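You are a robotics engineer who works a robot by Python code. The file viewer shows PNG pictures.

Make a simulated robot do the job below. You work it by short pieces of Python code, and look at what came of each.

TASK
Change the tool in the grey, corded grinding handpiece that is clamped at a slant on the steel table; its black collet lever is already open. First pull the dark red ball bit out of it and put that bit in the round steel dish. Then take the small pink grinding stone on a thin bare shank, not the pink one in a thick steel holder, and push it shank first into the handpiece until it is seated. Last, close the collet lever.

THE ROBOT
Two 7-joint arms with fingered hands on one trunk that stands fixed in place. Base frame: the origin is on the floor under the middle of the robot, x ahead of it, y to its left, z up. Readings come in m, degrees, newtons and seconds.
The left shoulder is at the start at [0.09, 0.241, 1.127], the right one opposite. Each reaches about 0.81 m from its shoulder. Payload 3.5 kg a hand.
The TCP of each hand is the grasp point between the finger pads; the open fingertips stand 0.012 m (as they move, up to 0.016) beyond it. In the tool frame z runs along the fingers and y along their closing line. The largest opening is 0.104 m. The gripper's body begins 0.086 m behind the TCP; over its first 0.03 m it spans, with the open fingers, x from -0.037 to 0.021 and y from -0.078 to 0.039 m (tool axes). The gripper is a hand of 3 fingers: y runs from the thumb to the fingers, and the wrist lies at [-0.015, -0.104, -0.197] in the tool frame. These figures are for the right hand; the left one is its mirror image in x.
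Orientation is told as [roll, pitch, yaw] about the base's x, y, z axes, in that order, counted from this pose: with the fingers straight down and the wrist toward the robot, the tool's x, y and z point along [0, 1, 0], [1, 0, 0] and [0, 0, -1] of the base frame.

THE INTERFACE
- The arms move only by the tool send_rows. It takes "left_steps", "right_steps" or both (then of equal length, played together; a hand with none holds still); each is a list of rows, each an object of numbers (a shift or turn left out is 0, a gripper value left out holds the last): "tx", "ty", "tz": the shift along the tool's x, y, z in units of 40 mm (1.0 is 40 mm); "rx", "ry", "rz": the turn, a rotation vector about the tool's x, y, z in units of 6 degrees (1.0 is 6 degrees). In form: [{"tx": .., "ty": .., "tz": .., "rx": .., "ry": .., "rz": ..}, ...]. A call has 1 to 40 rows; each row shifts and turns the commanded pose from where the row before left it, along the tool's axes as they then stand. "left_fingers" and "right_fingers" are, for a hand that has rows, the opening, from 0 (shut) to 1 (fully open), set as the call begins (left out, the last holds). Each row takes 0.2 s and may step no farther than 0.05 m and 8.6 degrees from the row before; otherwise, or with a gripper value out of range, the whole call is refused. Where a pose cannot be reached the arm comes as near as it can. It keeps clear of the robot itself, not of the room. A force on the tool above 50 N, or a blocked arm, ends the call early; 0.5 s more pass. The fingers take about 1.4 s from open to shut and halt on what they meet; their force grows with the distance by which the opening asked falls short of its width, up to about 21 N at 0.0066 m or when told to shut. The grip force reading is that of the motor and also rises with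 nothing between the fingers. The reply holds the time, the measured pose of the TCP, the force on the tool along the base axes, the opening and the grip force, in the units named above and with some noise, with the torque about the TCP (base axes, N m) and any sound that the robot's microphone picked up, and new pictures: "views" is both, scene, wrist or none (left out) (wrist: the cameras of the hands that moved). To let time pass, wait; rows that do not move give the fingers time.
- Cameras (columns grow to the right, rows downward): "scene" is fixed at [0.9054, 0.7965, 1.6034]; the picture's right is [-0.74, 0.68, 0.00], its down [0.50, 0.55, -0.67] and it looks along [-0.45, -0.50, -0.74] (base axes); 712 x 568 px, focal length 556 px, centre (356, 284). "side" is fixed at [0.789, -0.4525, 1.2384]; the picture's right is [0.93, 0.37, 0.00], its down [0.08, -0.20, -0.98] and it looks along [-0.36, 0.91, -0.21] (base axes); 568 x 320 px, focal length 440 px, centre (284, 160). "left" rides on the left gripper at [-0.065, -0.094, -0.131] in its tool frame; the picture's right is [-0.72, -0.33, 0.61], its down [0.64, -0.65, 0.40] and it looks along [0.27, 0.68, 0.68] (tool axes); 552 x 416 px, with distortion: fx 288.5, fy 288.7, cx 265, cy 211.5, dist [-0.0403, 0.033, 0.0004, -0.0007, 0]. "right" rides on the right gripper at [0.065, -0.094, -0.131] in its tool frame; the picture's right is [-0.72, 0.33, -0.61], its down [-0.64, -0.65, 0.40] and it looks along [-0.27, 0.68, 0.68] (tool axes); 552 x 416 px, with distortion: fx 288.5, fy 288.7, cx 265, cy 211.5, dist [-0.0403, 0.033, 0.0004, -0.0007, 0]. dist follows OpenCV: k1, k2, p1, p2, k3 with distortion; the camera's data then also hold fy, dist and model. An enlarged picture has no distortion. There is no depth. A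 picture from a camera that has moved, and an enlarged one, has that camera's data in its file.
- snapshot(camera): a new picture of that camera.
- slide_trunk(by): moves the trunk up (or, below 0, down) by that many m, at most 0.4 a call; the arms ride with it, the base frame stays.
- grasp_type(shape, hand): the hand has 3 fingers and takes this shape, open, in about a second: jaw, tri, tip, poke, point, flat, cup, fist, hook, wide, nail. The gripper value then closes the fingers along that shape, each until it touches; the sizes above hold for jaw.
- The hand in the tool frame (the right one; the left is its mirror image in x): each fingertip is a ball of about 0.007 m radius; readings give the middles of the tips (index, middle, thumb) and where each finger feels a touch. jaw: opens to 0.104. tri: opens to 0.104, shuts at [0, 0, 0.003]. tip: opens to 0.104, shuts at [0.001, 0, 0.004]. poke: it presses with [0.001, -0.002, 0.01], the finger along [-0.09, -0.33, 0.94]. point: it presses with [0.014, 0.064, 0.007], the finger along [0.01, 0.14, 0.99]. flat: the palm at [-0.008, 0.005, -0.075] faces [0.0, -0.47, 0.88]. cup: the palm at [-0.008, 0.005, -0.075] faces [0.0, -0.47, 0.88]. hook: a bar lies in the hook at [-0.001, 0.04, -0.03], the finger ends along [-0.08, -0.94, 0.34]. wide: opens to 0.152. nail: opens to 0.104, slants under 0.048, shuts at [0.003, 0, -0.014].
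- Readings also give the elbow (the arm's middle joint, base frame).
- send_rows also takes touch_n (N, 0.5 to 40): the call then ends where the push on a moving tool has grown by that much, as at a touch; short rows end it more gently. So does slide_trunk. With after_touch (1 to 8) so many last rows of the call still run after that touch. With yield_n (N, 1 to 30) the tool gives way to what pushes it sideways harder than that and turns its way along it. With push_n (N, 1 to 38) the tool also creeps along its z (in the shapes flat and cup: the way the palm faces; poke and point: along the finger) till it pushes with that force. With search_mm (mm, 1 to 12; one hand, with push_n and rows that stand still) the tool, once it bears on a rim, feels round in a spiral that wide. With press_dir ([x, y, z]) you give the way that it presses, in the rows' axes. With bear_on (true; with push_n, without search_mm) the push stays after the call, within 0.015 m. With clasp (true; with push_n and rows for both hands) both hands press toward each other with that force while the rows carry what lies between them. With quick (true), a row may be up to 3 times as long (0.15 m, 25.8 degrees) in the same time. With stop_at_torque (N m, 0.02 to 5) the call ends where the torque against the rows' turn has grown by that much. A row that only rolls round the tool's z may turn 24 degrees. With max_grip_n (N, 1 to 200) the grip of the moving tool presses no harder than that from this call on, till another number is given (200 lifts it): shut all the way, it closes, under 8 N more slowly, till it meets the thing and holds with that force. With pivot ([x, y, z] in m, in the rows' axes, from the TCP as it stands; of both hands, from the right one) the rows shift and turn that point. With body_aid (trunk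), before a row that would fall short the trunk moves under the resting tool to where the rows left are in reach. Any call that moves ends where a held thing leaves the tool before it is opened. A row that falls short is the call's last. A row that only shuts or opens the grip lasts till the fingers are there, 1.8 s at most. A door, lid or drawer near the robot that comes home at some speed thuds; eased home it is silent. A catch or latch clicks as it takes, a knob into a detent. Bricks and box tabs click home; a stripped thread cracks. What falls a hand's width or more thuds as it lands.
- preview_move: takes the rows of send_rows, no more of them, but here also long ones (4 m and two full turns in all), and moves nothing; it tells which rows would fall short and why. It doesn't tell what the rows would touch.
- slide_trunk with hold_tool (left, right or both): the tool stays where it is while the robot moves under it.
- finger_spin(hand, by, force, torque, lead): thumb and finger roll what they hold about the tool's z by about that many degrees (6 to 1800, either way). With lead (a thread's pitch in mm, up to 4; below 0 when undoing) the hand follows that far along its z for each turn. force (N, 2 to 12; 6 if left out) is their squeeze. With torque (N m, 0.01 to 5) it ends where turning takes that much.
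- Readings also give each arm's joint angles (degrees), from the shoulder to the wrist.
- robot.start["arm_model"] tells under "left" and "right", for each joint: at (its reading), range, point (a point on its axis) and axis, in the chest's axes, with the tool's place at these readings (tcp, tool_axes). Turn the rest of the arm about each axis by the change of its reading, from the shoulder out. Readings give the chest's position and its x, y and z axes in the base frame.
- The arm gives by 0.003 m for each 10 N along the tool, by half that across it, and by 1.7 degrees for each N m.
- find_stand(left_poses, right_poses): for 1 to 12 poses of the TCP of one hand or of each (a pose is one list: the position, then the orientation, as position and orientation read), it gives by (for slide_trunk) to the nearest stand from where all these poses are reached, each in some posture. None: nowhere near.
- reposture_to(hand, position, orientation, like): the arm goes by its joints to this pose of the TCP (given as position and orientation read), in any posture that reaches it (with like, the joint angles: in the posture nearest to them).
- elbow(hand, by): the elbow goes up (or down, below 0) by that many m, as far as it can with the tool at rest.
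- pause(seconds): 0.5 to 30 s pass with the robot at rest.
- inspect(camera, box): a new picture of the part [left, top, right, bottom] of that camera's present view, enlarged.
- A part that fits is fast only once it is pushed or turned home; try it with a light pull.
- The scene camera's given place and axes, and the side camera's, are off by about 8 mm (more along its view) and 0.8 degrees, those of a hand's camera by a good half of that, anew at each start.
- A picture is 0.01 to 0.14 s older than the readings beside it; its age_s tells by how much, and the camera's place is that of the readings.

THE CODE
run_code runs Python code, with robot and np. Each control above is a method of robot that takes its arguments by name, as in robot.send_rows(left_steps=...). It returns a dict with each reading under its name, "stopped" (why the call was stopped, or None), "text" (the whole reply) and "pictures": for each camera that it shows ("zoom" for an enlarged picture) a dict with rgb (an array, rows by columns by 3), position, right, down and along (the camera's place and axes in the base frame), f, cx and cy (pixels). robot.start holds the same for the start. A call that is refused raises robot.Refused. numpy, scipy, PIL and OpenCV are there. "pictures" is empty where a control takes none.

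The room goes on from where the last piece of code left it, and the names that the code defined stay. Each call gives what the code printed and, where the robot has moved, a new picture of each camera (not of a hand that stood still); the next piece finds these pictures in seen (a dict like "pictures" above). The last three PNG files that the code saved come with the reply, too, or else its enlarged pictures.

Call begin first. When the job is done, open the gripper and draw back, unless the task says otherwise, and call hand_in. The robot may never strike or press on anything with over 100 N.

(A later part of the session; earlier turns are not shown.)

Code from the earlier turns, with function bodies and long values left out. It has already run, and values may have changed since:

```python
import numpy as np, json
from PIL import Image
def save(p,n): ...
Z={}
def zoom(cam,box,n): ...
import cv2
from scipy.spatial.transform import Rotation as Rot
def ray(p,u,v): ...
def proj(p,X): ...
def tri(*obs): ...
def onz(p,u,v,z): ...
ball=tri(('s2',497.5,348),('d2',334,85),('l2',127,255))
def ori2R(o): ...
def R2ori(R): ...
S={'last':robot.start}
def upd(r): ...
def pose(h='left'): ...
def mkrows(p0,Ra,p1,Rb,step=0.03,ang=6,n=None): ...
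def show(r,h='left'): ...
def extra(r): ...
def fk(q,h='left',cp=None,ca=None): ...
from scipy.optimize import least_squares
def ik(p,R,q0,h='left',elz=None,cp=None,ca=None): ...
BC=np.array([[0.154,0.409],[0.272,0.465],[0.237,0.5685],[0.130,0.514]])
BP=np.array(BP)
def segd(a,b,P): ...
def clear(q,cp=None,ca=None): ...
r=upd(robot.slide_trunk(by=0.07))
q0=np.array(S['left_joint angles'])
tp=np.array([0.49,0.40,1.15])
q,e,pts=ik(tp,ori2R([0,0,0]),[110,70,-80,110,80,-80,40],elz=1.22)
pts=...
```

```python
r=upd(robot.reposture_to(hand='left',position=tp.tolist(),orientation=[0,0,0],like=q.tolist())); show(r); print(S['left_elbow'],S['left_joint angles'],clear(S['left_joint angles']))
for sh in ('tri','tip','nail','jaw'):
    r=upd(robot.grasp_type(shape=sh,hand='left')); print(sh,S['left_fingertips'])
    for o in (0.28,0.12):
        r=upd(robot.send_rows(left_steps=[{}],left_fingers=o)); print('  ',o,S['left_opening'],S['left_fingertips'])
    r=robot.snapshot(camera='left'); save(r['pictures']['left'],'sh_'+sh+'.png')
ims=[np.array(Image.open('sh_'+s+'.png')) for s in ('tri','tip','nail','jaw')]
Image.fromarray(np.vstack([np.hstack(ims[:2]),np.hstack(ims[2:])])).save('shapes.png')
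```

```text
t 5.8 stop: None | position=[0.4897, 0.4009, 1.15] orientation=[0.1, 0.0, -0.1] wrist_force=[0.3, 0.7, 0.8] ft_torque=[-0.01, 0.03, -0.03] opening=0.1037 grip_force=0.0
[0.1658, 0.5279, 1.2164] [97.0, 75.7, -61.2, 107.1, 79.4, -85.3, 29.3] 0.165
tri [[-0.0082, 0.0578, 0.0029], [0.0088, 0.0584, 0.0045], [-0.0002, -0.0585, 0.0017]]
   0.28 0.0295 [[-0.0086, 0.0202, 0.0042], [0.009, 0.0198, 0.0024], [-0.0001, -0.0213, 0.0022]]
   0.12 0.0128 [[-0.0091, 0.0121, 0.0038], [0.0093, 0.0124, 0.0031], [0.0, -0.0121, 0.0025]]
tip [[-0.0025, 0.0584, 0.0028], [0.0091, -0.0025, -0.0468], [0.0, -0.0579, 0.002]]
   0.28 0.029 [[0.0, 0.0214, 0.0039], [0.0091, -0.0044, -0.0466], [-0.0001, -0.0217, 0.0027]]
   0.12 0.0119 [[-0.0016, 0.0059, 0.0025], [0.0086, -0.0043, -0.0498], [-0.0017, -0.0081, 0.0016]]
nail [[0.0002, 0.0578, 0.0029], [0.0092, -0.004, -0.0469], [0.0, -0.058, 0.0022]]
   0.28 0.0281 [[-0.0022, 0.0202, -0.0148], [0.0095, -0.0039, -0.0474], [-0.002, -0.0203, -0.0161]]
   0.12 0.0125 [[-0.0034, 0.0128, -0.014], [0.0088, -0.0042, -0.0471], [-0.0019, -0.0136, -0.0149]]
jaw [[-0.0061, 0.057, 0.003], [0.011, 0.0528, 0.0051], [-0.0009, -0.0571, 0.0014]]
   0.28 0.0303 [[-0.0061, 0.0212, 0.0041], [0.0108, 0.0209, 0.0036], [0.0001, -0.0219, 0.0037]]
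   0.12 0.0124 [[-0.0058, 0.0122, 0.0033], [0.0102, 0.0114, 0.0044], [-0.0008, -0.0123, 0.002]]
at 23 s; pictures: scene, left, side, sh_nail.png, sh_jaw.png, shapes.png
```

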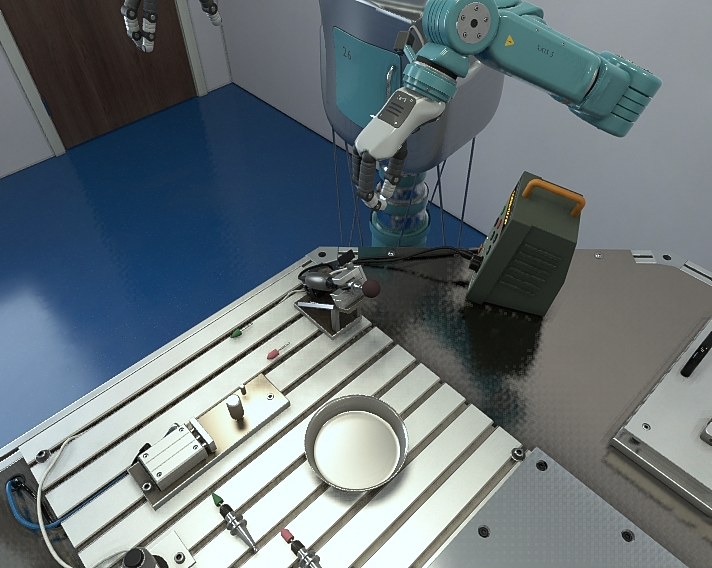

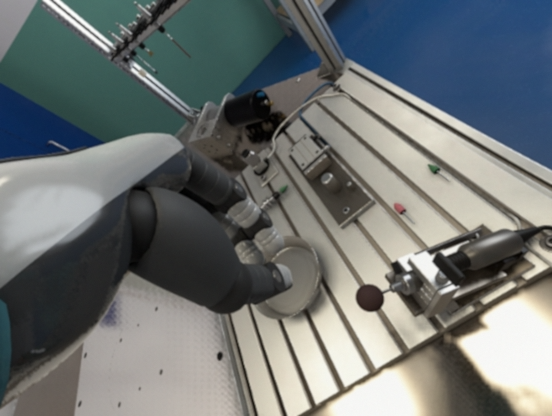

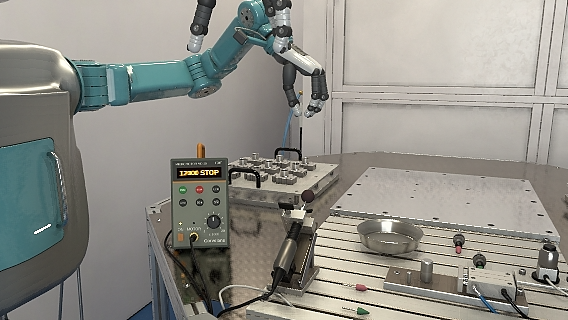

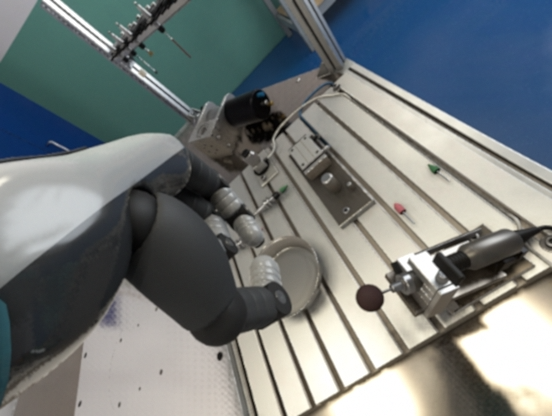

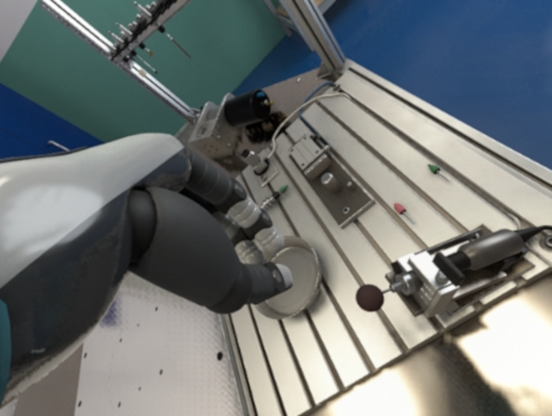

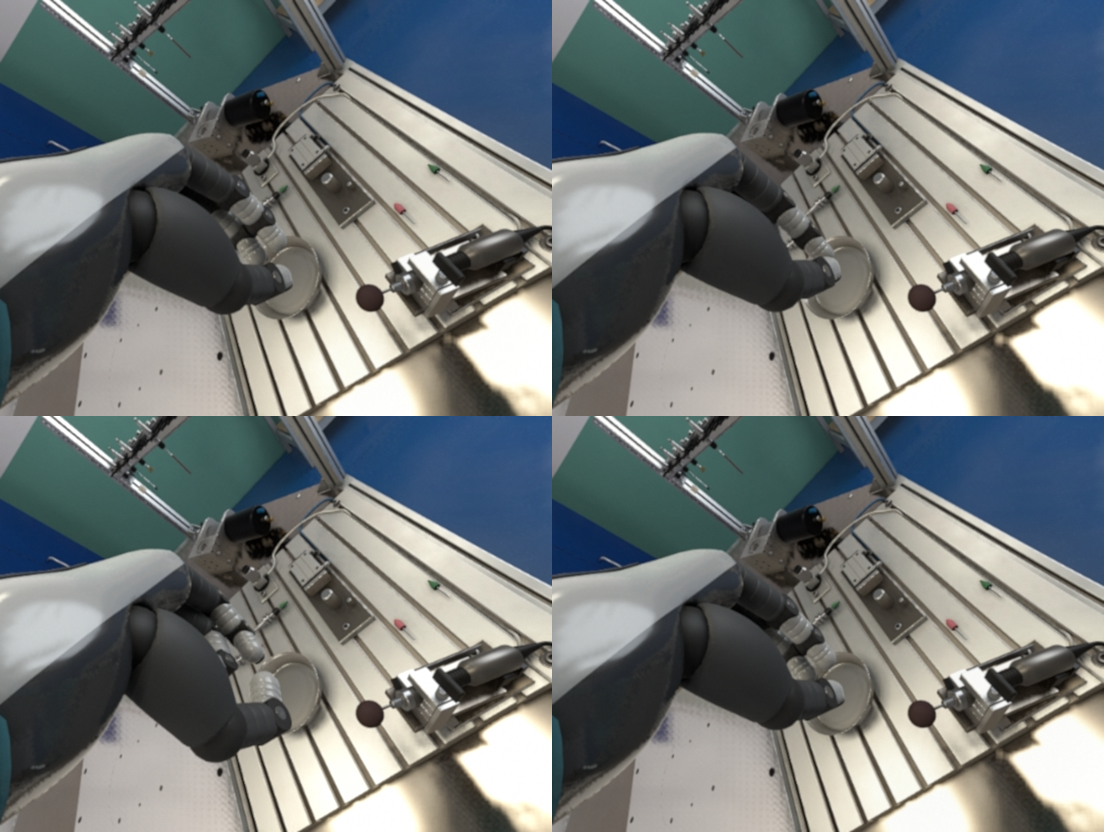

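```python
def go(p1,o,h='left',step=0.03,ang=6,n=None,quiet=False,**kw):
    p,R=pose(h); Rb=ori2R(o) if np.ndim(o)==1 else o
    rows=mkrows(p,R,np.array(p1,float),Rb,step,ang,n)
    r=upd(robot.send_rows(**{h+'_steps':rows},**kw))
    if not quiet:
        show(r,h)
        if h=='left': print('   elbow',S['left_elbow'],'q',S['left_joint angles'],'clr',clear(S['left_joint angles']))
    return r
def look(X,cam='left',half=40,name=None):
    r=upd(robot.snapshot(camera=cam)); P=r['pictures'][cam]
    u,v=proj(P,X); H,W=P['rgb'].shape[:2]; hw=half*W/H
    box=[int(round(x)) for x in (max(0,u-hw),max(0,v-half),min(W,u+hw),min(H,v+half))]
    r=upd(robot.inspect(camera=cam,box=box)); z=r['pictures']['zoom']
    if cam in('left','right'): z['tcp']=pose(cam)
    if name: Z[name]=z; save(z,name+'.png')
    return z
AX=np.array([0,np.cos(np.radians(33)),np.sin(np.radians(33))]); UP=np.array([0,-AX[2],AX[1]])
B=ball[0].copy(); N=np.array([0.5068,0.3728,0.9541])
r=upd(robot.send_rows(left_steps=[{}],left_fingers=0.6))
go([0.50,0.42,1.06],[0,0,0]); look((B+N)/2-AX*0.01,name='c0')
go([0.51,0.39,1.04],[20,0,0]); look((B+N)/2-AX*0.01,name='c1',half=50)
```

```text
t 25.4 stop: None | position=[0.5005, 0.42, 1.0598] orientation=[0.1, 0.0, -0.1] wrist_force=[0.2, -0.6, -0.2] ft_torque=[0.0, 0.0, -0.02] opening=0.0617 grip_force=0.0
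   elbow [0.1405, 0.5349, 1.1976] q [84.9, 80.8, -65.8, 108.5, 74.6, -69.1, 28.7] clr 0.15
t 26.7 stop: None | position=[0.5109, 0.3884, 1.0412] orientation=[20.0, -0.1, 0.0] wrist_force=[0.1, -0.1, -0.8] ft_torque=[0.03, 0.03, 0.0] opening=0.0617 grip_force=0.2
   elbow [0.2, 0.5143, 1.1843] q [85.1, 69.7, -70.0, 116.6, 51.2, -84.7, 38.1] clr 0.134
at 27 s; pictures: scene, left, side, c0.png, c1.png
```

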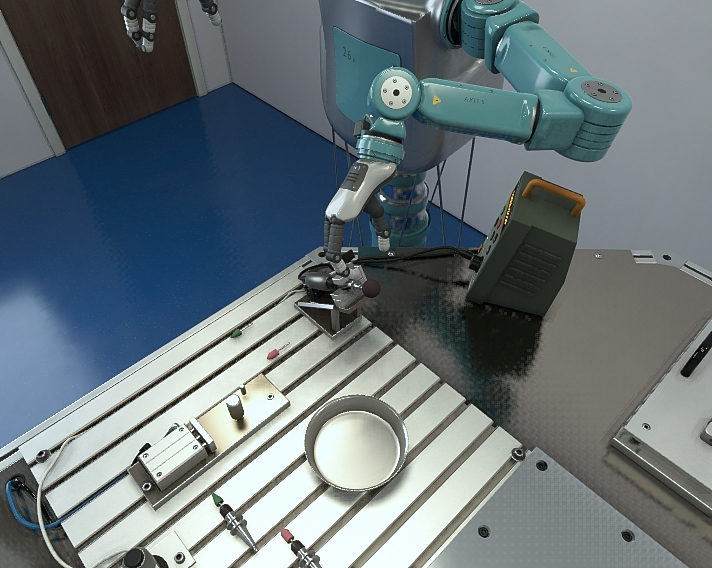

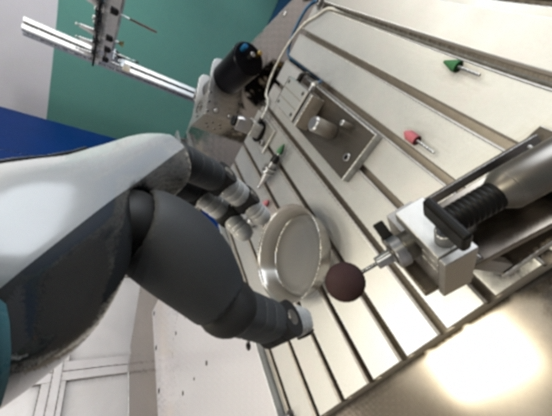

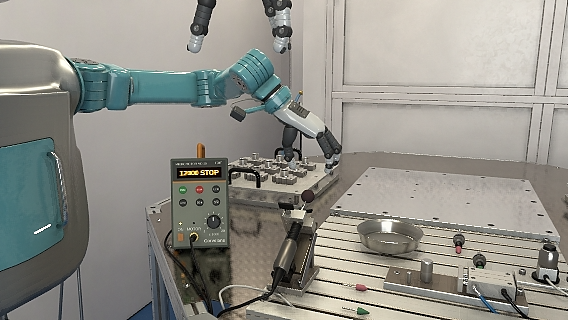

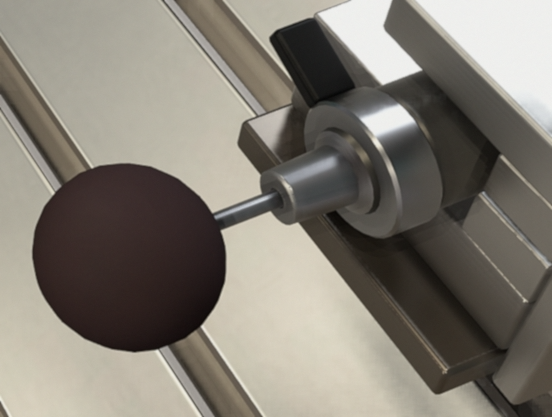

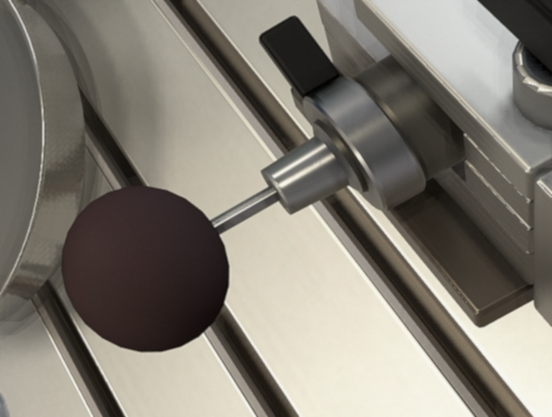

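```python
go([0.56,0.43,1.04],[0,0,-30]); look((B+N)/2-AX*0.01,name='c2',half=50)
go([0.55,0.42,1.04],[0,10,-65]); look((B+N)/2-AX*0.01,name='c3',half=50)
go([0.555,0.385,1.04],[0,0,-90]); look((B+N)/2-AX*0.01,name='c4',half=50)
```

```text
t 28.3 stop: None | position=[0.5589, 0.4307, 1.0391] orientation=[-0.3, 0.0, -30.2] wrist_force=[-0.2, -0.1, -0.6] ft_torque=[-0.04, -0.01, 0.0] opening=0.0617 grip_force=0.1
   elbow [0.2017, 0.5107, 1.1849] q [85.1, 68.1, -66.2, 78.5, 97.1, -66.9, -22.9] clr 0.134
t 30.0 stop: None | position=[0.55, 0.4201, 1.0396] orientation=[0.2, 9.7, -64.9] wrist_force=[0.5, 0.4, -0.8] ft_torque=[0.04, -0.02, 0.04] opening=0.0617 grip_force=0.1
   elbow [0.2634, 0.4697, 1.19] q [90.5, 54.7, -65.7, 59.4, 100.7, -90.4, -59.7] clr 0.143
t 31.4 stop: None | position=[0.5553, 0.3848, 1.0398] orientation=[-0.3, 0.3, -89.9] wrist_force=[-0.1, 0.1, 0.6] ft_torque=[0.0, -0.02, -0.01] opening=0.0617 grip_force=0.1
   elbow [0.2988, 0.4307, 1.1912] q [91.2, 44.1, -62.4, 41.1, 106.9, -103.2, -87.7] clr 0.156
at 31 s; pictures: scene, left, side, c2.png, c3.png, c4.png
```

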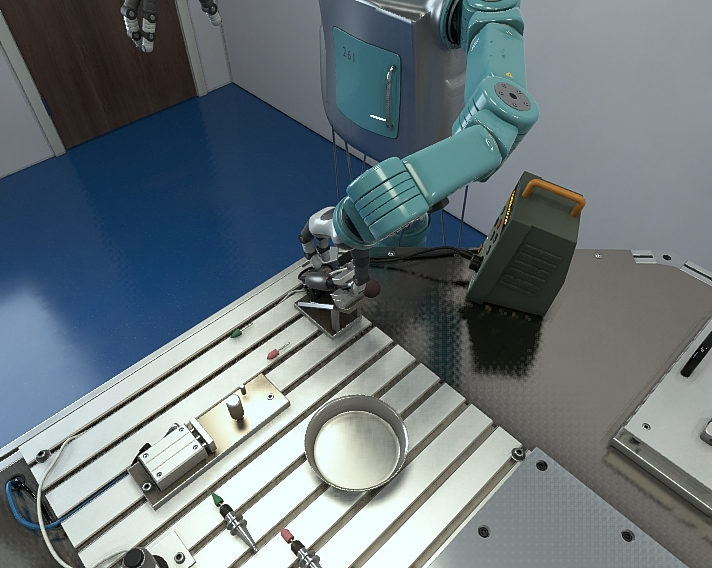

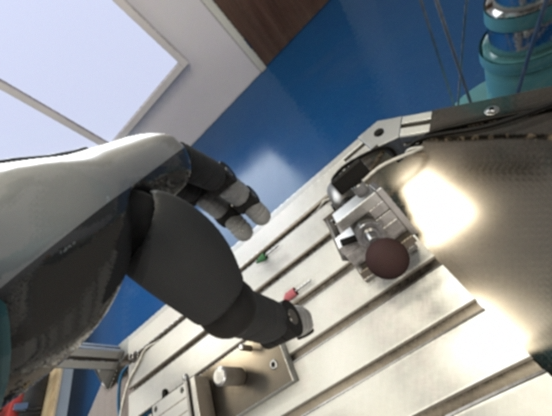

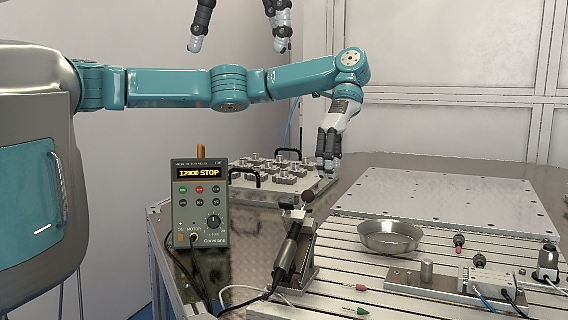

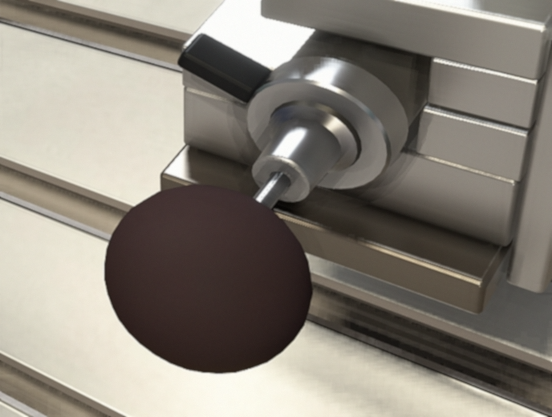

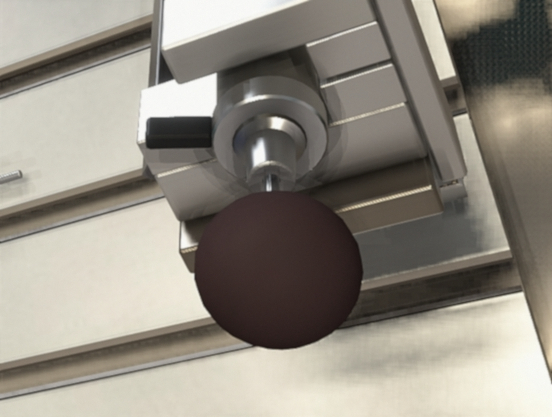

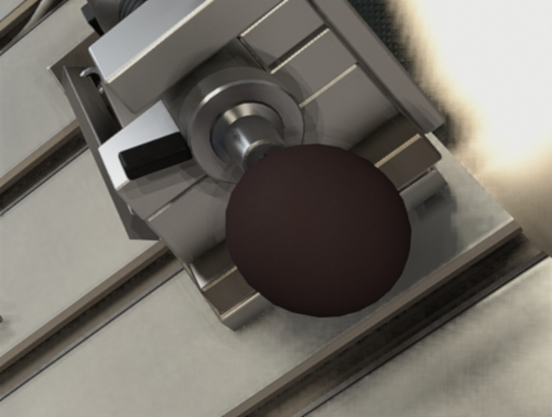

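```python
from scipy import ndimage as ndi
def ballfit(z,guess,r0):
    im=cv2.GaussianBlur(z['rgb'].astype(np.float32),(0,0),0.7)
    u0,v0=proj(z,guess); rp=r0*z['f']/np.linalg.norm(guess-z['position'])
    # region grow by colour
    R_,G_,B_=im[...,0],im[...,1],im[...,2]
    m=((R_-G_)>0.10*R_+1)&(R_<135)&((G_-B_)<0.06*G_+2)|((im.max(2)<32))
    m=ndi.binary_opening(m,iterations=4); lab,n=ndi.label(m)
    yy,xx=np.mgrid[:m.shape[0],:m.shape[1]]; near=(xx-u0)**2+(yy-v0)**2<(0.7*rp)**2
    k=np.bincount(lab[near&m]).argmax(); m=ndi.binary_fill_holes(lab==k)
    cy,cx=ndi.center_of_mass(m); c=max(cv2.findContours(m.astype(np.uint8),cv2.RETR_EXTERNAL,cv2.CHAIN_APPROX_NONE)[0],key=len)[:,0,:].astype(float)
    pts=[]
    for q in c[::3]:
        d=q-[cx,cy]; d/=np.linalg.norm(d); s=np.arange(-5,5.01,0.25)
        pr=np.stack([ndi.map_coordinates(im[...,k],[q[1]+s*d[1],q[0]+s*d[0]],order=1) for k in range(3)],1).sum(1)
        g=np.gradient(pr); i=g.argmax()
        if g[i]>6: pts.append(q+s[i]*d)
    pts=np.array(pts)+0.5
    D=np.c_[(pts[:,0]-z['cx'])/z['f'],(pts[:,1]-z['cy'])/z['f'],np.ones(len(pts))]; D/=np.linalg.norm(D,axis=1)[:,None]
    a0=D.mean(0)
    def f(x):
        a=np.array([x[0],x[1],1]);a/=np.linalg.norm(a);return (np.arccos(D@a)-x[2])*z['f']
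    s=least_squares(f,[a0[0]/a0[2],a0[1]/a0[2],rp/z['f']],loss='cauchy',f_scale=0.7)
    a=np.array([s.x[0],s.x[1],1]);a/=np.linalg.norm(a)
    return a,s.x[2],np.median(np.abs(s.fun)),len(pts)
go([0.53,0.40,1.05],[0,0,-40],quiet=True)
go([0.49,0.39,1.04],[10,-20,0]); look((B+N)/2-AX*0.01,name='c5',half=50)
go([0.53,0.38,1.03],[20,20,0]); look((B+N)/2-AX*0.01,name='c6',half=50)
go(B+UP*0.045,[33,0,0]); look((B+N)/2-AX*0.01,name='c7',half=50)
BF={}
for k in ['c%d'%i for i in range(8)]:
    z=Z[k]; a,al,res,n=ballfit(z,B,0.0143); BF[k]=(a,al)
    Rc=np.array([z['right'],z['down'],z['along']]).T
    print(k,z['position']+Rc@a*0.0143/np.sin(al),round(res,2),n)
```

```text
t 35.5 stop: None | position=[0.4897, 0.3897, 1.0386] orientation=[9.8, -20.1, 0.4] wrist_force=[-0.6, -0.3, -1.6] ft_torque=[-0.02, 0.05, -0.01] opening=0.0617 grip_force=0.1
   elbow [0.1029, 0.5426, 1.1979] q [71.0, 88.2, -66.4, 132.0, 34.8, -58.7, 58.9] clr 0.141
t 37.3 stop: None | position=[0.5306, 0.3803, 1.0299] orientation=[20.1, 20.4, -0.2] wrist_force=[0.3, -0.7, 0.0] ft_torque=[0.03, 0.01, -0.01] opening=0.0617 grip_force=0.1
   elbow [0.2665, 0.4689, 1.1847] q [88.5, 53.6, -69.8, 92.2, 61.3, -97.7, 22.7] clr 0.137
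t 38.6 stop: None | position=[0.5052, 0.3692, 1.0069] orientation=[32.8, -0.6, 0.3] wrist_force=[-0.2, -0.5, -1.0] ft_torque=[-0.04, 0.01, 0.02] opening=0.0617 grip_force=0.0
   elbow [0.2274, 0.4937, 1.1593] q [81.5, 62.1, -74.7, 121.0, 35.7, -95.7, 42.0] clr 0.11
c0 [0.5071 0.3958 0.9723] 0.24 174
c1 [0.5079 0.3948 0.9721] 0.19 149
c2 [0.5076 0.3929 0.9721] 0.23 126
c3 [0.5059 0.3922 0.9706] 0.2 126
c4 [0.5026 0.39   0.9709] 0.22 139
c5 [0.5071 0.3941 0.9735] 0.19 156
c6 [0.5079 0.3959 0.9701] 0.17 147
c7 [0.5076 0.3955 0.9714] 0.24 160
at 39 s; pictures: scene, left, side, c5.png, c6.png, c7.png
```

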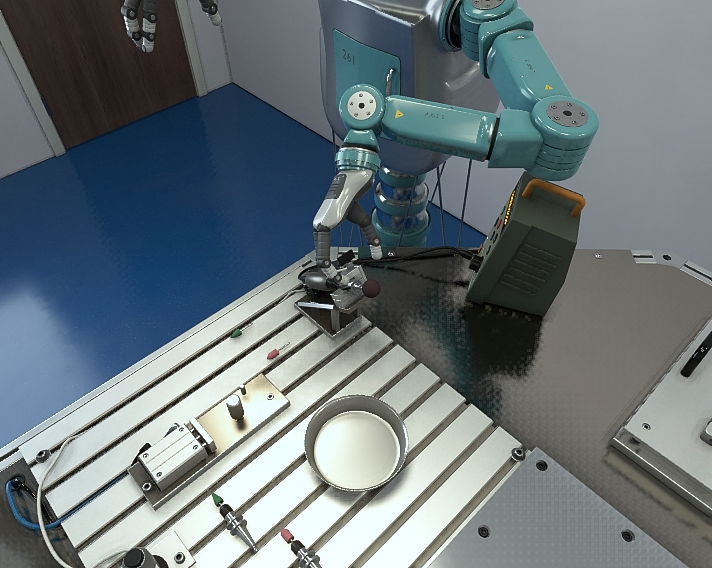

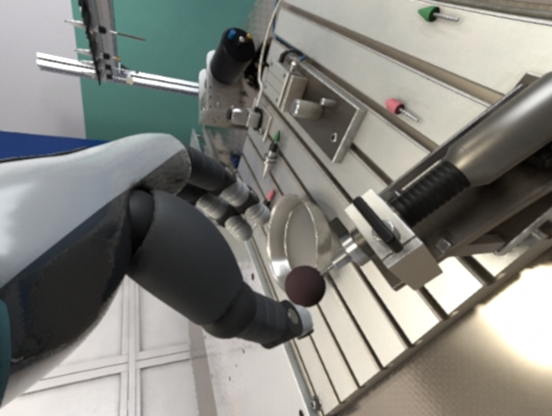

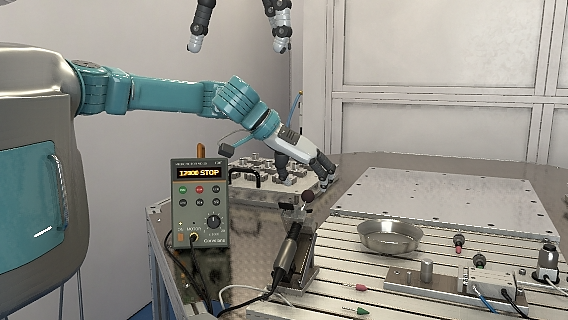

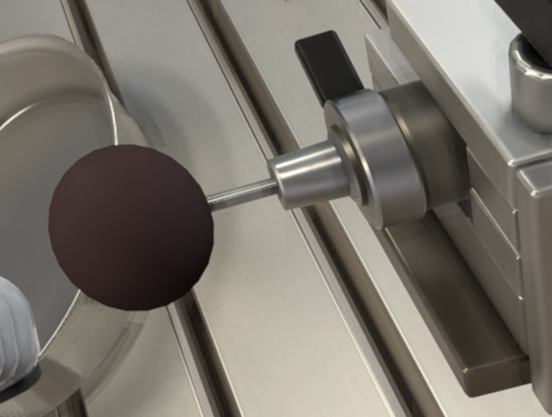

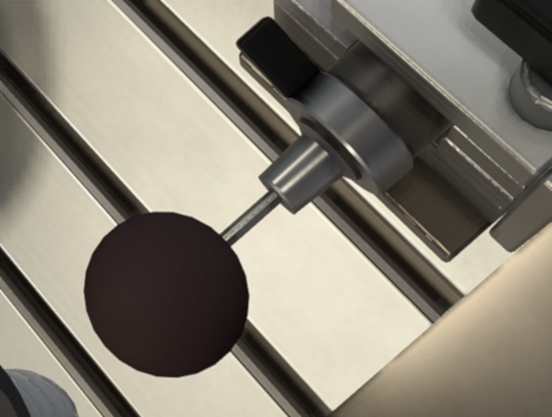

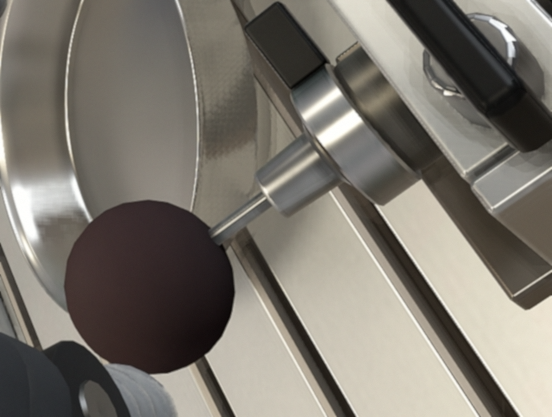

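```python
def Rcam(z): return np.array([z['right'],z['down'],z['along']]).T
def corr(z,x):
    Rc=Rcam(z); z2=dict(z); z2['position']=z['position']+Rc@x[:3]; R2=Rc@Rot.from_rotvec(x[3:6]).as_matrix()
    z2['right'],z2['down'],z2['along']=R2.T; return z2
def f(x):
    e=[]
    for k,(a,al) in BF.items():
        z=corr(Z[k],x); Rc=Rcam(z); d=Rc.T@(x[6:9]-z['position']); L=np.linalg.norm(d)
        e+=list((d/L-a)*L/0.0003); e.append((x[9]/np.sin(al)-L)/0.0007)
    e+=list(x[:3]/0.004)+list(x[3:6]/np.radians(0.45))
    return np.array(e)
s=least_squares(f,[0,0,0,0,0,0,*B,0.0143],x_scale=0.001); HE=s.x[:6].copy()
print(s.x[:3],np.degrees(s.x[3:6]),s.x[6:]); print(s.fun[:-6].reshape(-1,4).round(1))
print(np.sqrt(np.diag(np.linalg.inv(s.jac.T@s.jac))))
for k in BF:
    z=Z[k]; p,R=z['tcp']; print(R.T@(z['position']-p),R.T@z['along'])
obs=dict(c0=(277,199),c1=(275,193),c2=(281,180),c3=(272,176),c5=(277,185),c6=(277,196),c7=(268,197))
print(tri(*[(corr(Z[k],HE),*uv) for k,uv in obs.items()]))
```

```text
[-0.0002  0.0047 -0.006 ] [0.6226 0.2573 0.2494] [0.5032 0.3958 0.9717 0.0145]
[[-0.2 -1.7  0.4 -0.5]
 [-0.3  1.3 -0.2 -0.7]
 [-0.3 -0.   0.2 -0.5]
 [ 0.9 -2.4 -0.2  0.2]
 [-1.   2.2  0.   1.6]
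 [-2.3  1.5  0.1 -0.9]
 [ 2.5 -0.2 -0.5  0.7]
 [ 0.8 -0.6  0.1  0.1]]
[0.0013 0.0013 0.0013 0.0055 0.0053 0.0046 0.0003 0.0003 0.0005 0.0001]
[-0.0649 -0.0945 -0.1318] [0.2675 0.684  0.6787]
[-0.0647 -0.0936 -0.1313] [0.2692 0.6831 0.6788]
[-0.0642 -0.0932 -0.1319] [0.2674 0.6852 0.6775]
[-0.0633 -0.0927 -0.1318] [0.2709 0.6812 0.6801]
[-0.0658 -0.0923 -0.1308] [0.2685 0.6847 0.6775]
[-0.0658 -0.093  -0.132 ] [0.2693 0.6834 0.6785]
[-0.0643 -0.0933 -0.1323] [0.2697 0.684  0.6778]
[-0.0646 -0.0924 -0.1311] [0.2679 0.6838 0.6787]
(array([0.5027, 0.3732, 0.9576]), array([0.0007, 0.0004, 0.0002, 0.0002, 0.0011, 0.0006, 0.0007]))
at 39 s; pictures: none, as the robot has not moved
```

```python
B=s.x[6:9].copy(); N=np.array([0.5027,0.3732,0.9576])
def setax(el,yaw=0):
    global AX,UP,SX
    Rz=Rot.from_euler('z',yaw,degrees=True).as_matrix()
    AX=Rz@np.array([0,np.cos(np.radians(el)),np.sin(np.radians(el))]); UP=Rz@np.array([0,-np.sin(np.radians(el)),np.cos(np.radians(el))]); SX=Rz@np.array([1.,0,0])
setax(32.5)
def overlay(z,items,name,sc=2):
    im=cv2.resize(z['rgb'],None,fx=sc,fy=sc,interpolation=cv2.INTER_CUBIC).copy()
    for pts,col in items:
        uv=np.array([proj(z,p) for p in pts])*sc-0.5
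        if len(uv)==1: cv2.drawMarker(im,tuple(int(round(a)) for a in uv[0]),col,cv2.MARKER_CROSS,14,1)
        else: cv2.polylines(im,[(uv*16).round().astype(np.int32)],False,col,1,cv2.LINE_AA,4)
    Image.fromarray(im).save(name+'.png')
def circ(c,r,a=None):
    a=AX if a is None else a; u=np.cross(a,[0.3,0.1,1]);u/=np.linalg.norm(u);v=np.cross(a,u)
    return [c+r*(np.cos(t)*u+np.sin(t)*v) for t in np.linspace(0,2*np.pi,49)]
go([0.52,0.29,1.06],[15,0,0]); upd(robot.pause(seconds=0.7))
z=look(N-AX*0.075,name='h0',half=105); zc=corr(z,HE)
overlay(zc,[([N+AX*0.04,N-AX*0.2],(0,255,0)),([N],(255,0,0)),([B],(255,0,0))],'h0o')
```

```text
t 40.0 stop: None | position=[0.5221, 0.2899, 1.0602] orientation=[15.0, 0.2, -0.3] wrist_force=[0.1, 0.1, -0.3] ft_torque=[-0.02, -0.01, 0.03] opening=0.0617 grip_force=0.1
   elbow [0.2602, 0.4735, 1.1746] q [88.0, 54.8, -66.3, 116.3, 53.3, -96.3, 47.2] clr 0.127
at 41 s; pictures: scene, left, side, h0.png, h0o.png
```

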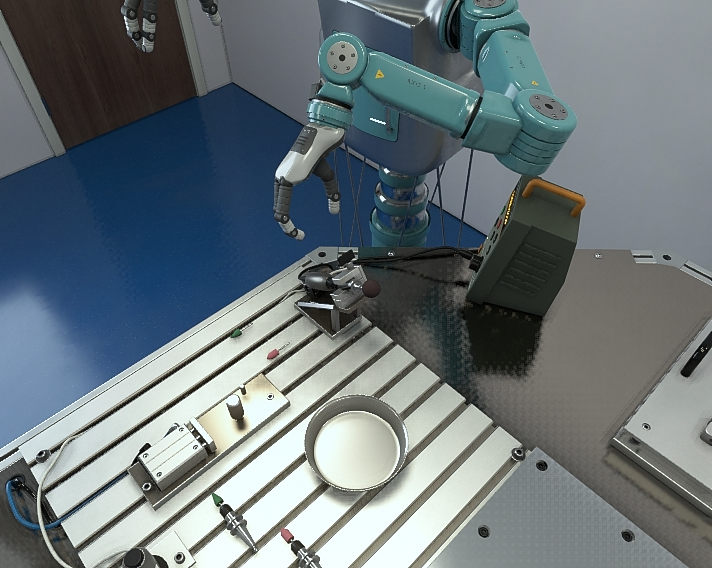

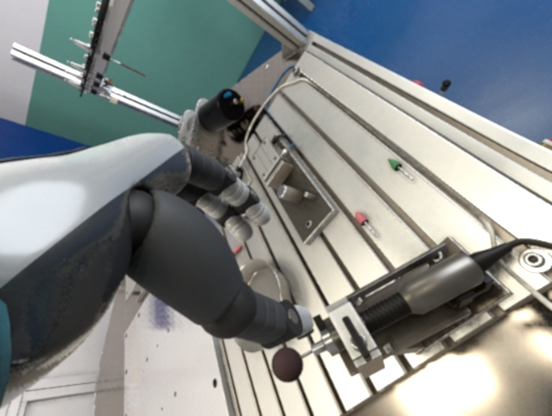

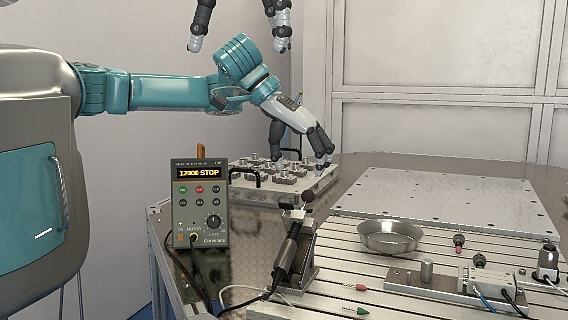

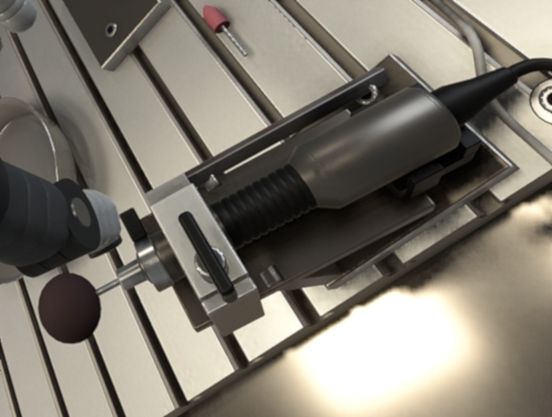

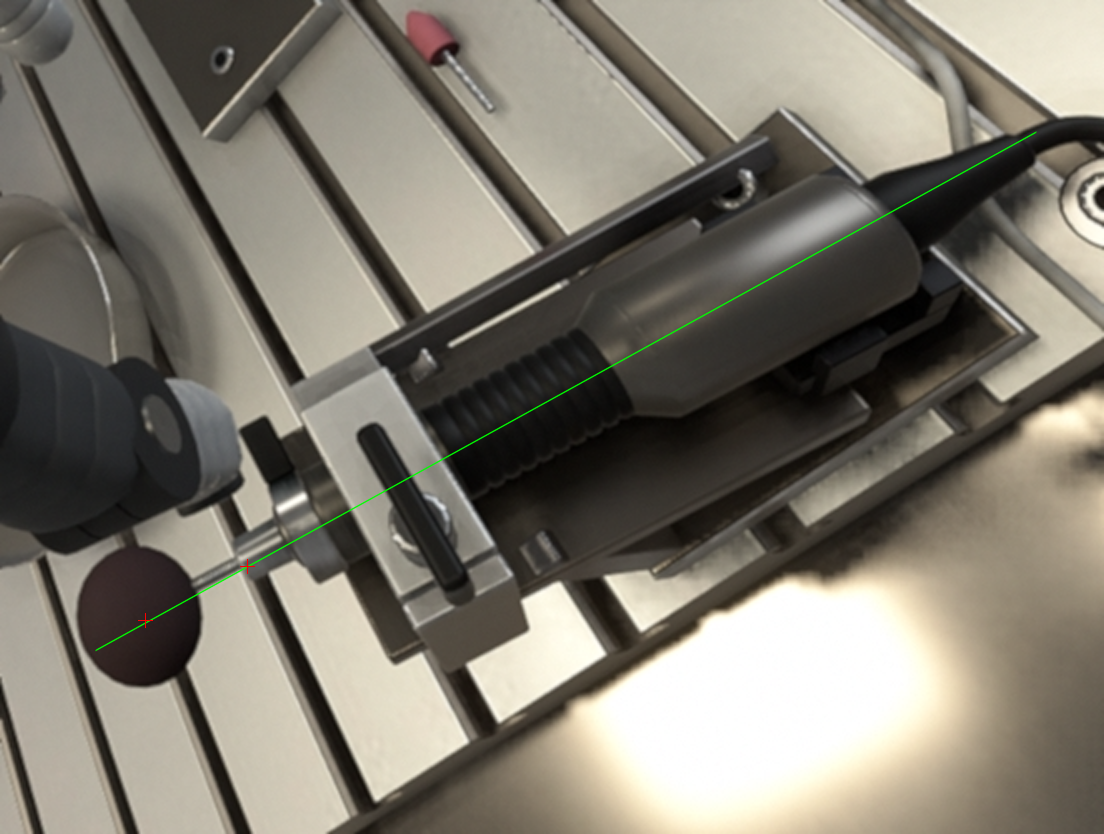

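```python
def camof(k):
    z=Z[k]; p=z['position']
    if np.allclose(p,robot.start['pictures']['scene']['position']): return 1
    if np.allclose(p,robot.start['pictures']['side']['position']): return 2
    return 0
OBS={'ball':[('s2',497.5,348),('d2',334,85),('l2',127,255),('h0',69.8,308)],
 'nose':[('s2',390,331),('d2',312,143),('l2',218,228),('h0',121,281)]+[(k,*uv) for k,uv in obs.items()],
 'tail':[('s1',150,225),('d1',219,265),('l1',510,117),('h0',515,72.5)],
 'ptip':[('s3',415,390),('d3',364,120),('h0',206,7)],
 'pend':[('s3',591,267),('d3',203,93),('h0',245.5,54.5),('c3',22,173)],
 'gtip':[('s3',125,225),('d3',377,275),('l1',265,36)],
 'gend':[('s3',298,111),('d3',202,241),('l1',320,64)]}
for k,(a,al) in BF.items():
    z=Z[k]; OBS['ball'].append((k,z['cx']+z['f']*a[0]/a[2],z['cy']+z['f']*a[1]/a[2]))
def bundle(verbose=True):
    global CC,PT,HE
    names=list(OBS); X0=np.concatenate([np.zeros(18)]+[tri(*OBS[n])[0] for n in names]+[[0.0145]])
    def f(x):
        e=[]
        for i,n in enumerate(names):
            X=x[18+3*i:21+3*i]
            for k,u,v in OBS[n]:
                c=camof(k); z=corr(Z[k],x[6*c:6*c+6]); L=np.linalg.norm(X-z['position'])
                e+=list((proj(z,X)-[u,v])*L/z['f']/(0.0015 if n=='tail' else 0.0005))
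        for k,(a,al) in BF.items():
            z=corr(Z[k],x[:6]); e.append((x[-1]/np.sin(al)-np.linalg.norm(x[18:21]-z['position']))/0.0007)
        for c,(sp,sa) in enumerate([(0.003,0.4),(0.005,0.6),(0.005,0.6)]):
            e+=list(x[6*c:6*c+3]/(sp*np.array([1,1,1.8])))+list(x[6*c+3:6*c+6]/np.radians(sa))
        return np.array(e)
    s=least_squares(f,X0,x_scale=0.001,loss='soft_l1'); CC=s.x[:18].reshape(3,6); HE=CC[0]
    PT={n:s.x[18+3*i:21+3*i] for i,n in enumerate(names)}
    if verbose:
        print(CC[:,:3],np.degrees(CC[:,3:])); j=0
        for n in names:
            m=2*len(OBS[n]); print(n,PT[n],np.linalg.norm(s.fun[j:j+m].reshape(-1,2),axis=1).round(1)); j+=m
bundle()
for a,b in (('ball','tail'),('ball','nose')):
    d=PT[a]-PT[b]; print(np.linalg.norm(d),np.degrees(np.arctan2(d[2],np.hypot(d[0],d[1]))),np.degrees(np.arctan2(-d[0],d[1])))
```

```text
[[ 0.0006  0.0035 -0.0058]
 [ 0.0011 -0.0004 -0.0238]
 [-0.002  -0.0006 -0.0106]] [[ 0.1619  0.0122 -0.458 ]
 [ 0.2236  0.024   1.0933]
 [ 0.35   -0.1741 -0.2229]]
ball [0.5029 0.3951 0.9719] [0.4 0.6 0.5 0.8 1.1 1.1 0.9 2.4 2.2 2.1 1.6 0.9]
nose [0.5029 0.3725 0.9578] [1.3 0.5 0.9 0.3 1.6 0.9 0.7 0.7 2.9 1.1 1.6]
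tail [0.5034 0.2065 0.8511] [1.  0.8 0.3 0.6]
ptip [0.6557 0.299  0.8349] [0.2 0.3 0.4]
pend [0.6075 0.2992 0.8342] [0.6 0.5 1.8 0.5]
gtip [0.6754 0.2186 0.8346] [0.7 0.6 0.8]
gend [0.6277 0.2179 0.8339] [0.5 0.8 0.8]
0.22395505774558166 32.648173451299236 0.16267675708722004
0.026568888150520015 32.05359375404315 0.05602247129811556
at 41 s; pictures: none, as the robot has not moved
```

```python
setax(32.6,0.1); B=PT['ball'].copy(); N=PT['nose'].copy()
RI=np.array([AX,SX,-UP]).T; print(R2ori(RI))
go(B+UP*0.07+AX*0.01,RI)
upd(robot.grasp_type(shape='tri',hand='left'))
upd(robot.send_rows(left_steps=[{}],left_fingers=0.5))
go(B+UP*0.03,RI)
go(B+UP*0.002,RI,step=0.006,touch_n=5)
upd(robot.pause(seconds=0.5))
z=look((B+N)/2,name='g0',half=55); print(S['left_fingertips'])
zc=corr(z,HE); a,al,res,n=ballfit(zc,B,0.0145); X=zc['position']+Rcam(zc)@a*0.0145/np.sin(al); p,R=pose(); print(X,R.T@(X-p),res)
zoom('scene',[325,245,405,315],'g0s'); zoom('side',[275,175,335,230],'g0d')
```

```text
[32.6  0.   0.1]
t 41.8 stop: None | position=[0.5013, 0.3669, 1.0352] orientation=[32.8, 0.1, 0.1] wrist_force=[0.7, 0.1, 0.6] ft_torque=[-0.02, 0.02, 0.01] opening=0.0617 grip_force=0.0
   elbow [0.2335, 0.4929, 1.1697] q [85.5, 61.9, -72.8, 121.9, 40.1, -99.4, 39.9] clr 0.119
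t 45.2 stop: None | position=[0.503, 0.3784, 0.9967] orientation=[32.8, 0.1, 0.2] wrist_force=[-0.2, -0.4, 0.1] ft_torque=[0.03, -0.01, 0.0] opening=0.052 grip_force=0.0
   elbow [0.2225, 0.4989, 1.1567] q [80.5, 63.7, -74.7, 121.1, 35.7, -94.2, 41.6] clr 0.107
t 46.8 stop: None | position=[0.5043, 0.3942, 0.9735] orientation=[32.5, -0.1, 0.2] wrist_force=[0.0, -0.8, 0.6] ft_torque=[0.03, -0.01, -0.01] opening=0.052 grip_force=0.1
   elbow [0.2074, 0.5054, 1.1542] q [77.7, 66.2, -76.7, 119.7, 33.0, -88.6, 42.6] clr 0.105
[[-0.0079, 0.0326, 0.0042], [0.0089, 0.0324, 0.0043], [0.0, -0.0346, 0.0027]]
[0.5038 0.3955 0.9724] [ 0.0007 -0.0006  0.0015] 0.2544549738402559
g0s {'position': array([0.9054, 0.7965, 1.6034]), 'right': array([-0.7366,  0.6763,  0.    ]), 'down': array([ 0.5007,  0.5454, -0.6722]), 'along': array([-0.4546, -0.4952, -0.7403]), 'f': 4513.5, 'cx': 283.0, 'cy': 316.5, 'age_s': 0.1, 'rgb': (568, 712, 3)}
g0d {'position': array([ 0.789 , -0.4525,  1.2384]), 'right': array([0.9296, 0.3686, 0.    ]), 'down': array([ 0.0783, -0.1974, -0.9772]), 'along': array([-0.3602,  0.9084, -0.2123]), 'f': 2557.7, 'cx': 161.8, 'cy': -87.3, 'age_s': 0.066, 'rgb': (320, 568, 3)}
at 47 s; pictures: scene, left, side, g0.png, g0s.png, g0d.png
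```

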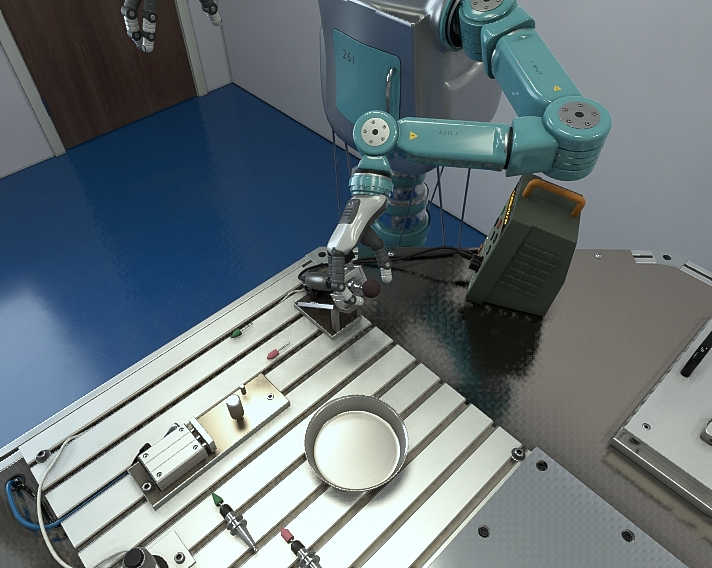

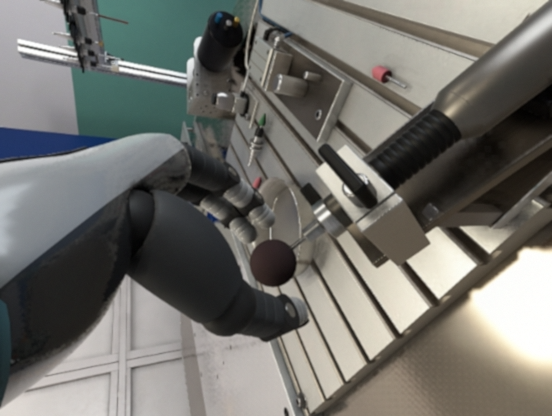

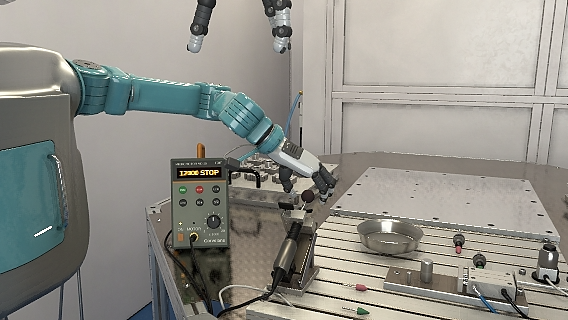

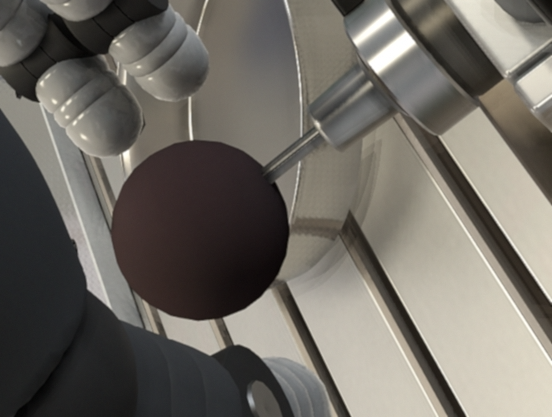

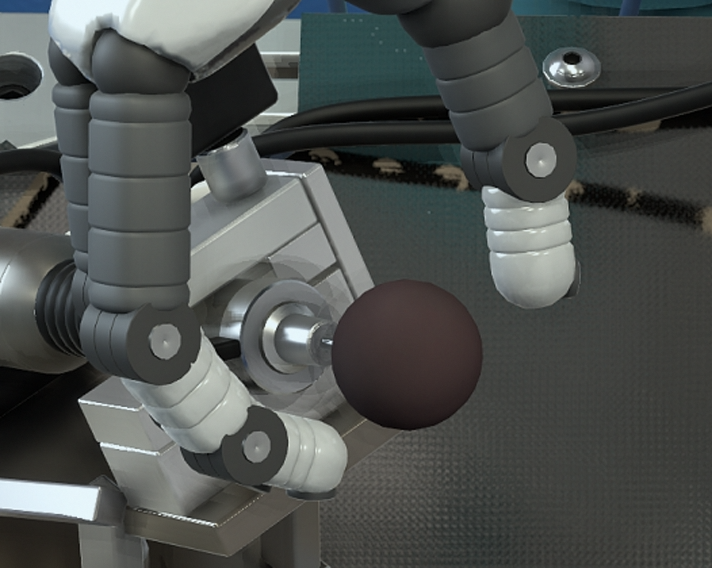

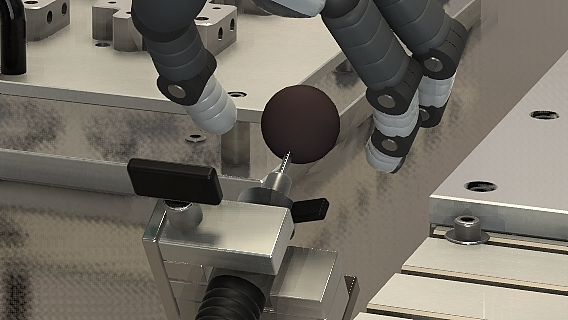

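```python
def tool(d,h='left',n=1,rot=(0,0,0),still=0,quiet=False,**kw):
    d=np.array(d,float)/n/0.04; rr=np.array(rot,float)/n/6
    rows=[dict(tx=float(d[0]),ty=float(d[1]),tz=float(d[2]),rx=float(rr[0]),ry=float(rr[1]),rz=float(rr[2])) for _ in range(n)]+[{} for _ in range(still)]
    r=upd(robot.send_rows(**{h+'_steps':rows},**kw))
    if not quiet: show(r,h); extra(r)
    return r
r=upd(robot.pause(seconds=1.0)); show(r)
r=tool([0,0,0],left_fingers=0.33)
r=tool([0,0,0],left_fingers=0.0,max_grip_n=10,still=4); print(r['text'])
z=look((B+N)/2,name='g1',half=55)
zoom('scene',[325,245,405,315],'g0s'); zoom('side',[275,175,335,230],'g0d')
```

```text
t 48.3 stop: None | position=[0.5045, 0.394, 0.9734] orientation=[32.5, -0.1, 0.2] wrist_force=[0.7, -1.0, -0.3] ft_torque=[-0.01, 0.0, -0.01] opening=0.052 grip_force=0.0
t 49.8 stop: None | position=[0.5045, 0.394, 0.9733] orientation=[32.5, -0.1, 0.2] wrist_force=[1.1, 0.3, 0.7] ft_torque=[-0.02, 0.0, -0.01] opening=0.0339 grip_force=0.0
   > left joints allow a turn about the tool's z of: [210.0, -40.0]
t 51.5 stop: None | position=[0.5043, 0.3943, 0.9732] orientation=[32.5, 0.0, 0.3] wrist_force=[-0.1, 0.3, 0.1] ft_torque=[0.0, 0.0, 0.01] opening=0.0227 grip_force=10.1
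   > left_touch: [[-0.0069, 0.0133, 0.0044], [0.0059, 0.0113, 0.0038], [0.0004, -0.0148, 0.0029]]
   > left joints allow a turn about the tool's z of: [210.0, -40.0]
t: 51.5
left_position: [0.5043, 0.3943, 0.9732]
left_orientation: [32.5, 0.0, 0.3]
left_wrist_force: [-0.1, 0.3, 0.1]
left_mean force: [-0.06, 0.2, 0.07]
left_ft_torque: [0.0, 0.0, 0.01]
left_opening: 0.0227
left_grip_force: 10.1
left_shape: tri
left_fingertips: [[-0.0095, 0.017, 0.0044], [0.008, 0.0161, 0.0045], [-0.001, -0.0197, 0.0036]]
left_touch: [[-0.0069, 0.0133, 0.0044], [0.0059, 0.0113, 0.0038], [0.0004, -0.0148, 0.0029]]
left_joint angles: [77.7, 66.2, -76.7, 119.7, 33.0, -88.6, 42.6]
left_elbow: [0.2074, 0.5054, 1.1542]
right_position: [0.5363, 0.0291, 1.2659]
right_orientation: [0.0, 0.0, 0.1]
right_wrist_force: [1.1, -0.5, -0.3]
right_mean force: [-0.08, 0.04, -0.02]
right_ft_torque: [-0.02, 0.01, 0.0]
right_opening: 0.1037
right_grip_force: 0.0
right_shape: jaw
right_fingertips: [[0.0047, 0.0584, 0.0033], [-0.0112, 0.0587, 0.0042], [-0.0006, -0.0585, 0.0016]]
right_joint angles: [128.6, 1.8, -81.7, 66.1, -98.7, 95.0, -116.5]
right_elbow: [0.3241, -0.2225, 1.3578]
left joints allow a turn about the tool's z of: [210.0, -40.0]
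trunk travel left (down, up): [-0.295, 0.459]
chest position: [0.0467, 0.0001, 1.2021]
chest axes: [[0.9914, 0.0, -0.1309], [0.0, 1.0, -0.0001], [0.1309, 0.0001, 0.9914]]
g0s {'position': array([0.9054, 0.7965, 1.6034]), 'right': array([-0.7366,  0.6763,  0.    ]), 'down': array([ 0.5007,  0.5454, -0.6722]), 'along': array([-0.4546, -0.4952, -0.7403]), 'f': 4513.5, 'cx': 283.0, 'cy': 316.5, 'age_s': 0.099, 'rgb': (568, 712, 3)}
g0d {'position': array([ 0.789 , -0.4525,  1.2384]), 'right': array([0.9296, 0.3686, 0.    ]), 'down': array([ 0.0783, -0.1974, -0.9772]), 'along': array([-0.3602,  0.9084, -0.2123]), 'f': 2557.7, 'cx': 161.8, 'cy': -87.3, 'age_s': 0.065, 'rgb': (320, 568, 3)}
at 52 s; pictures: scene, left, side, g1.png, g0s.png, g0d.png
```

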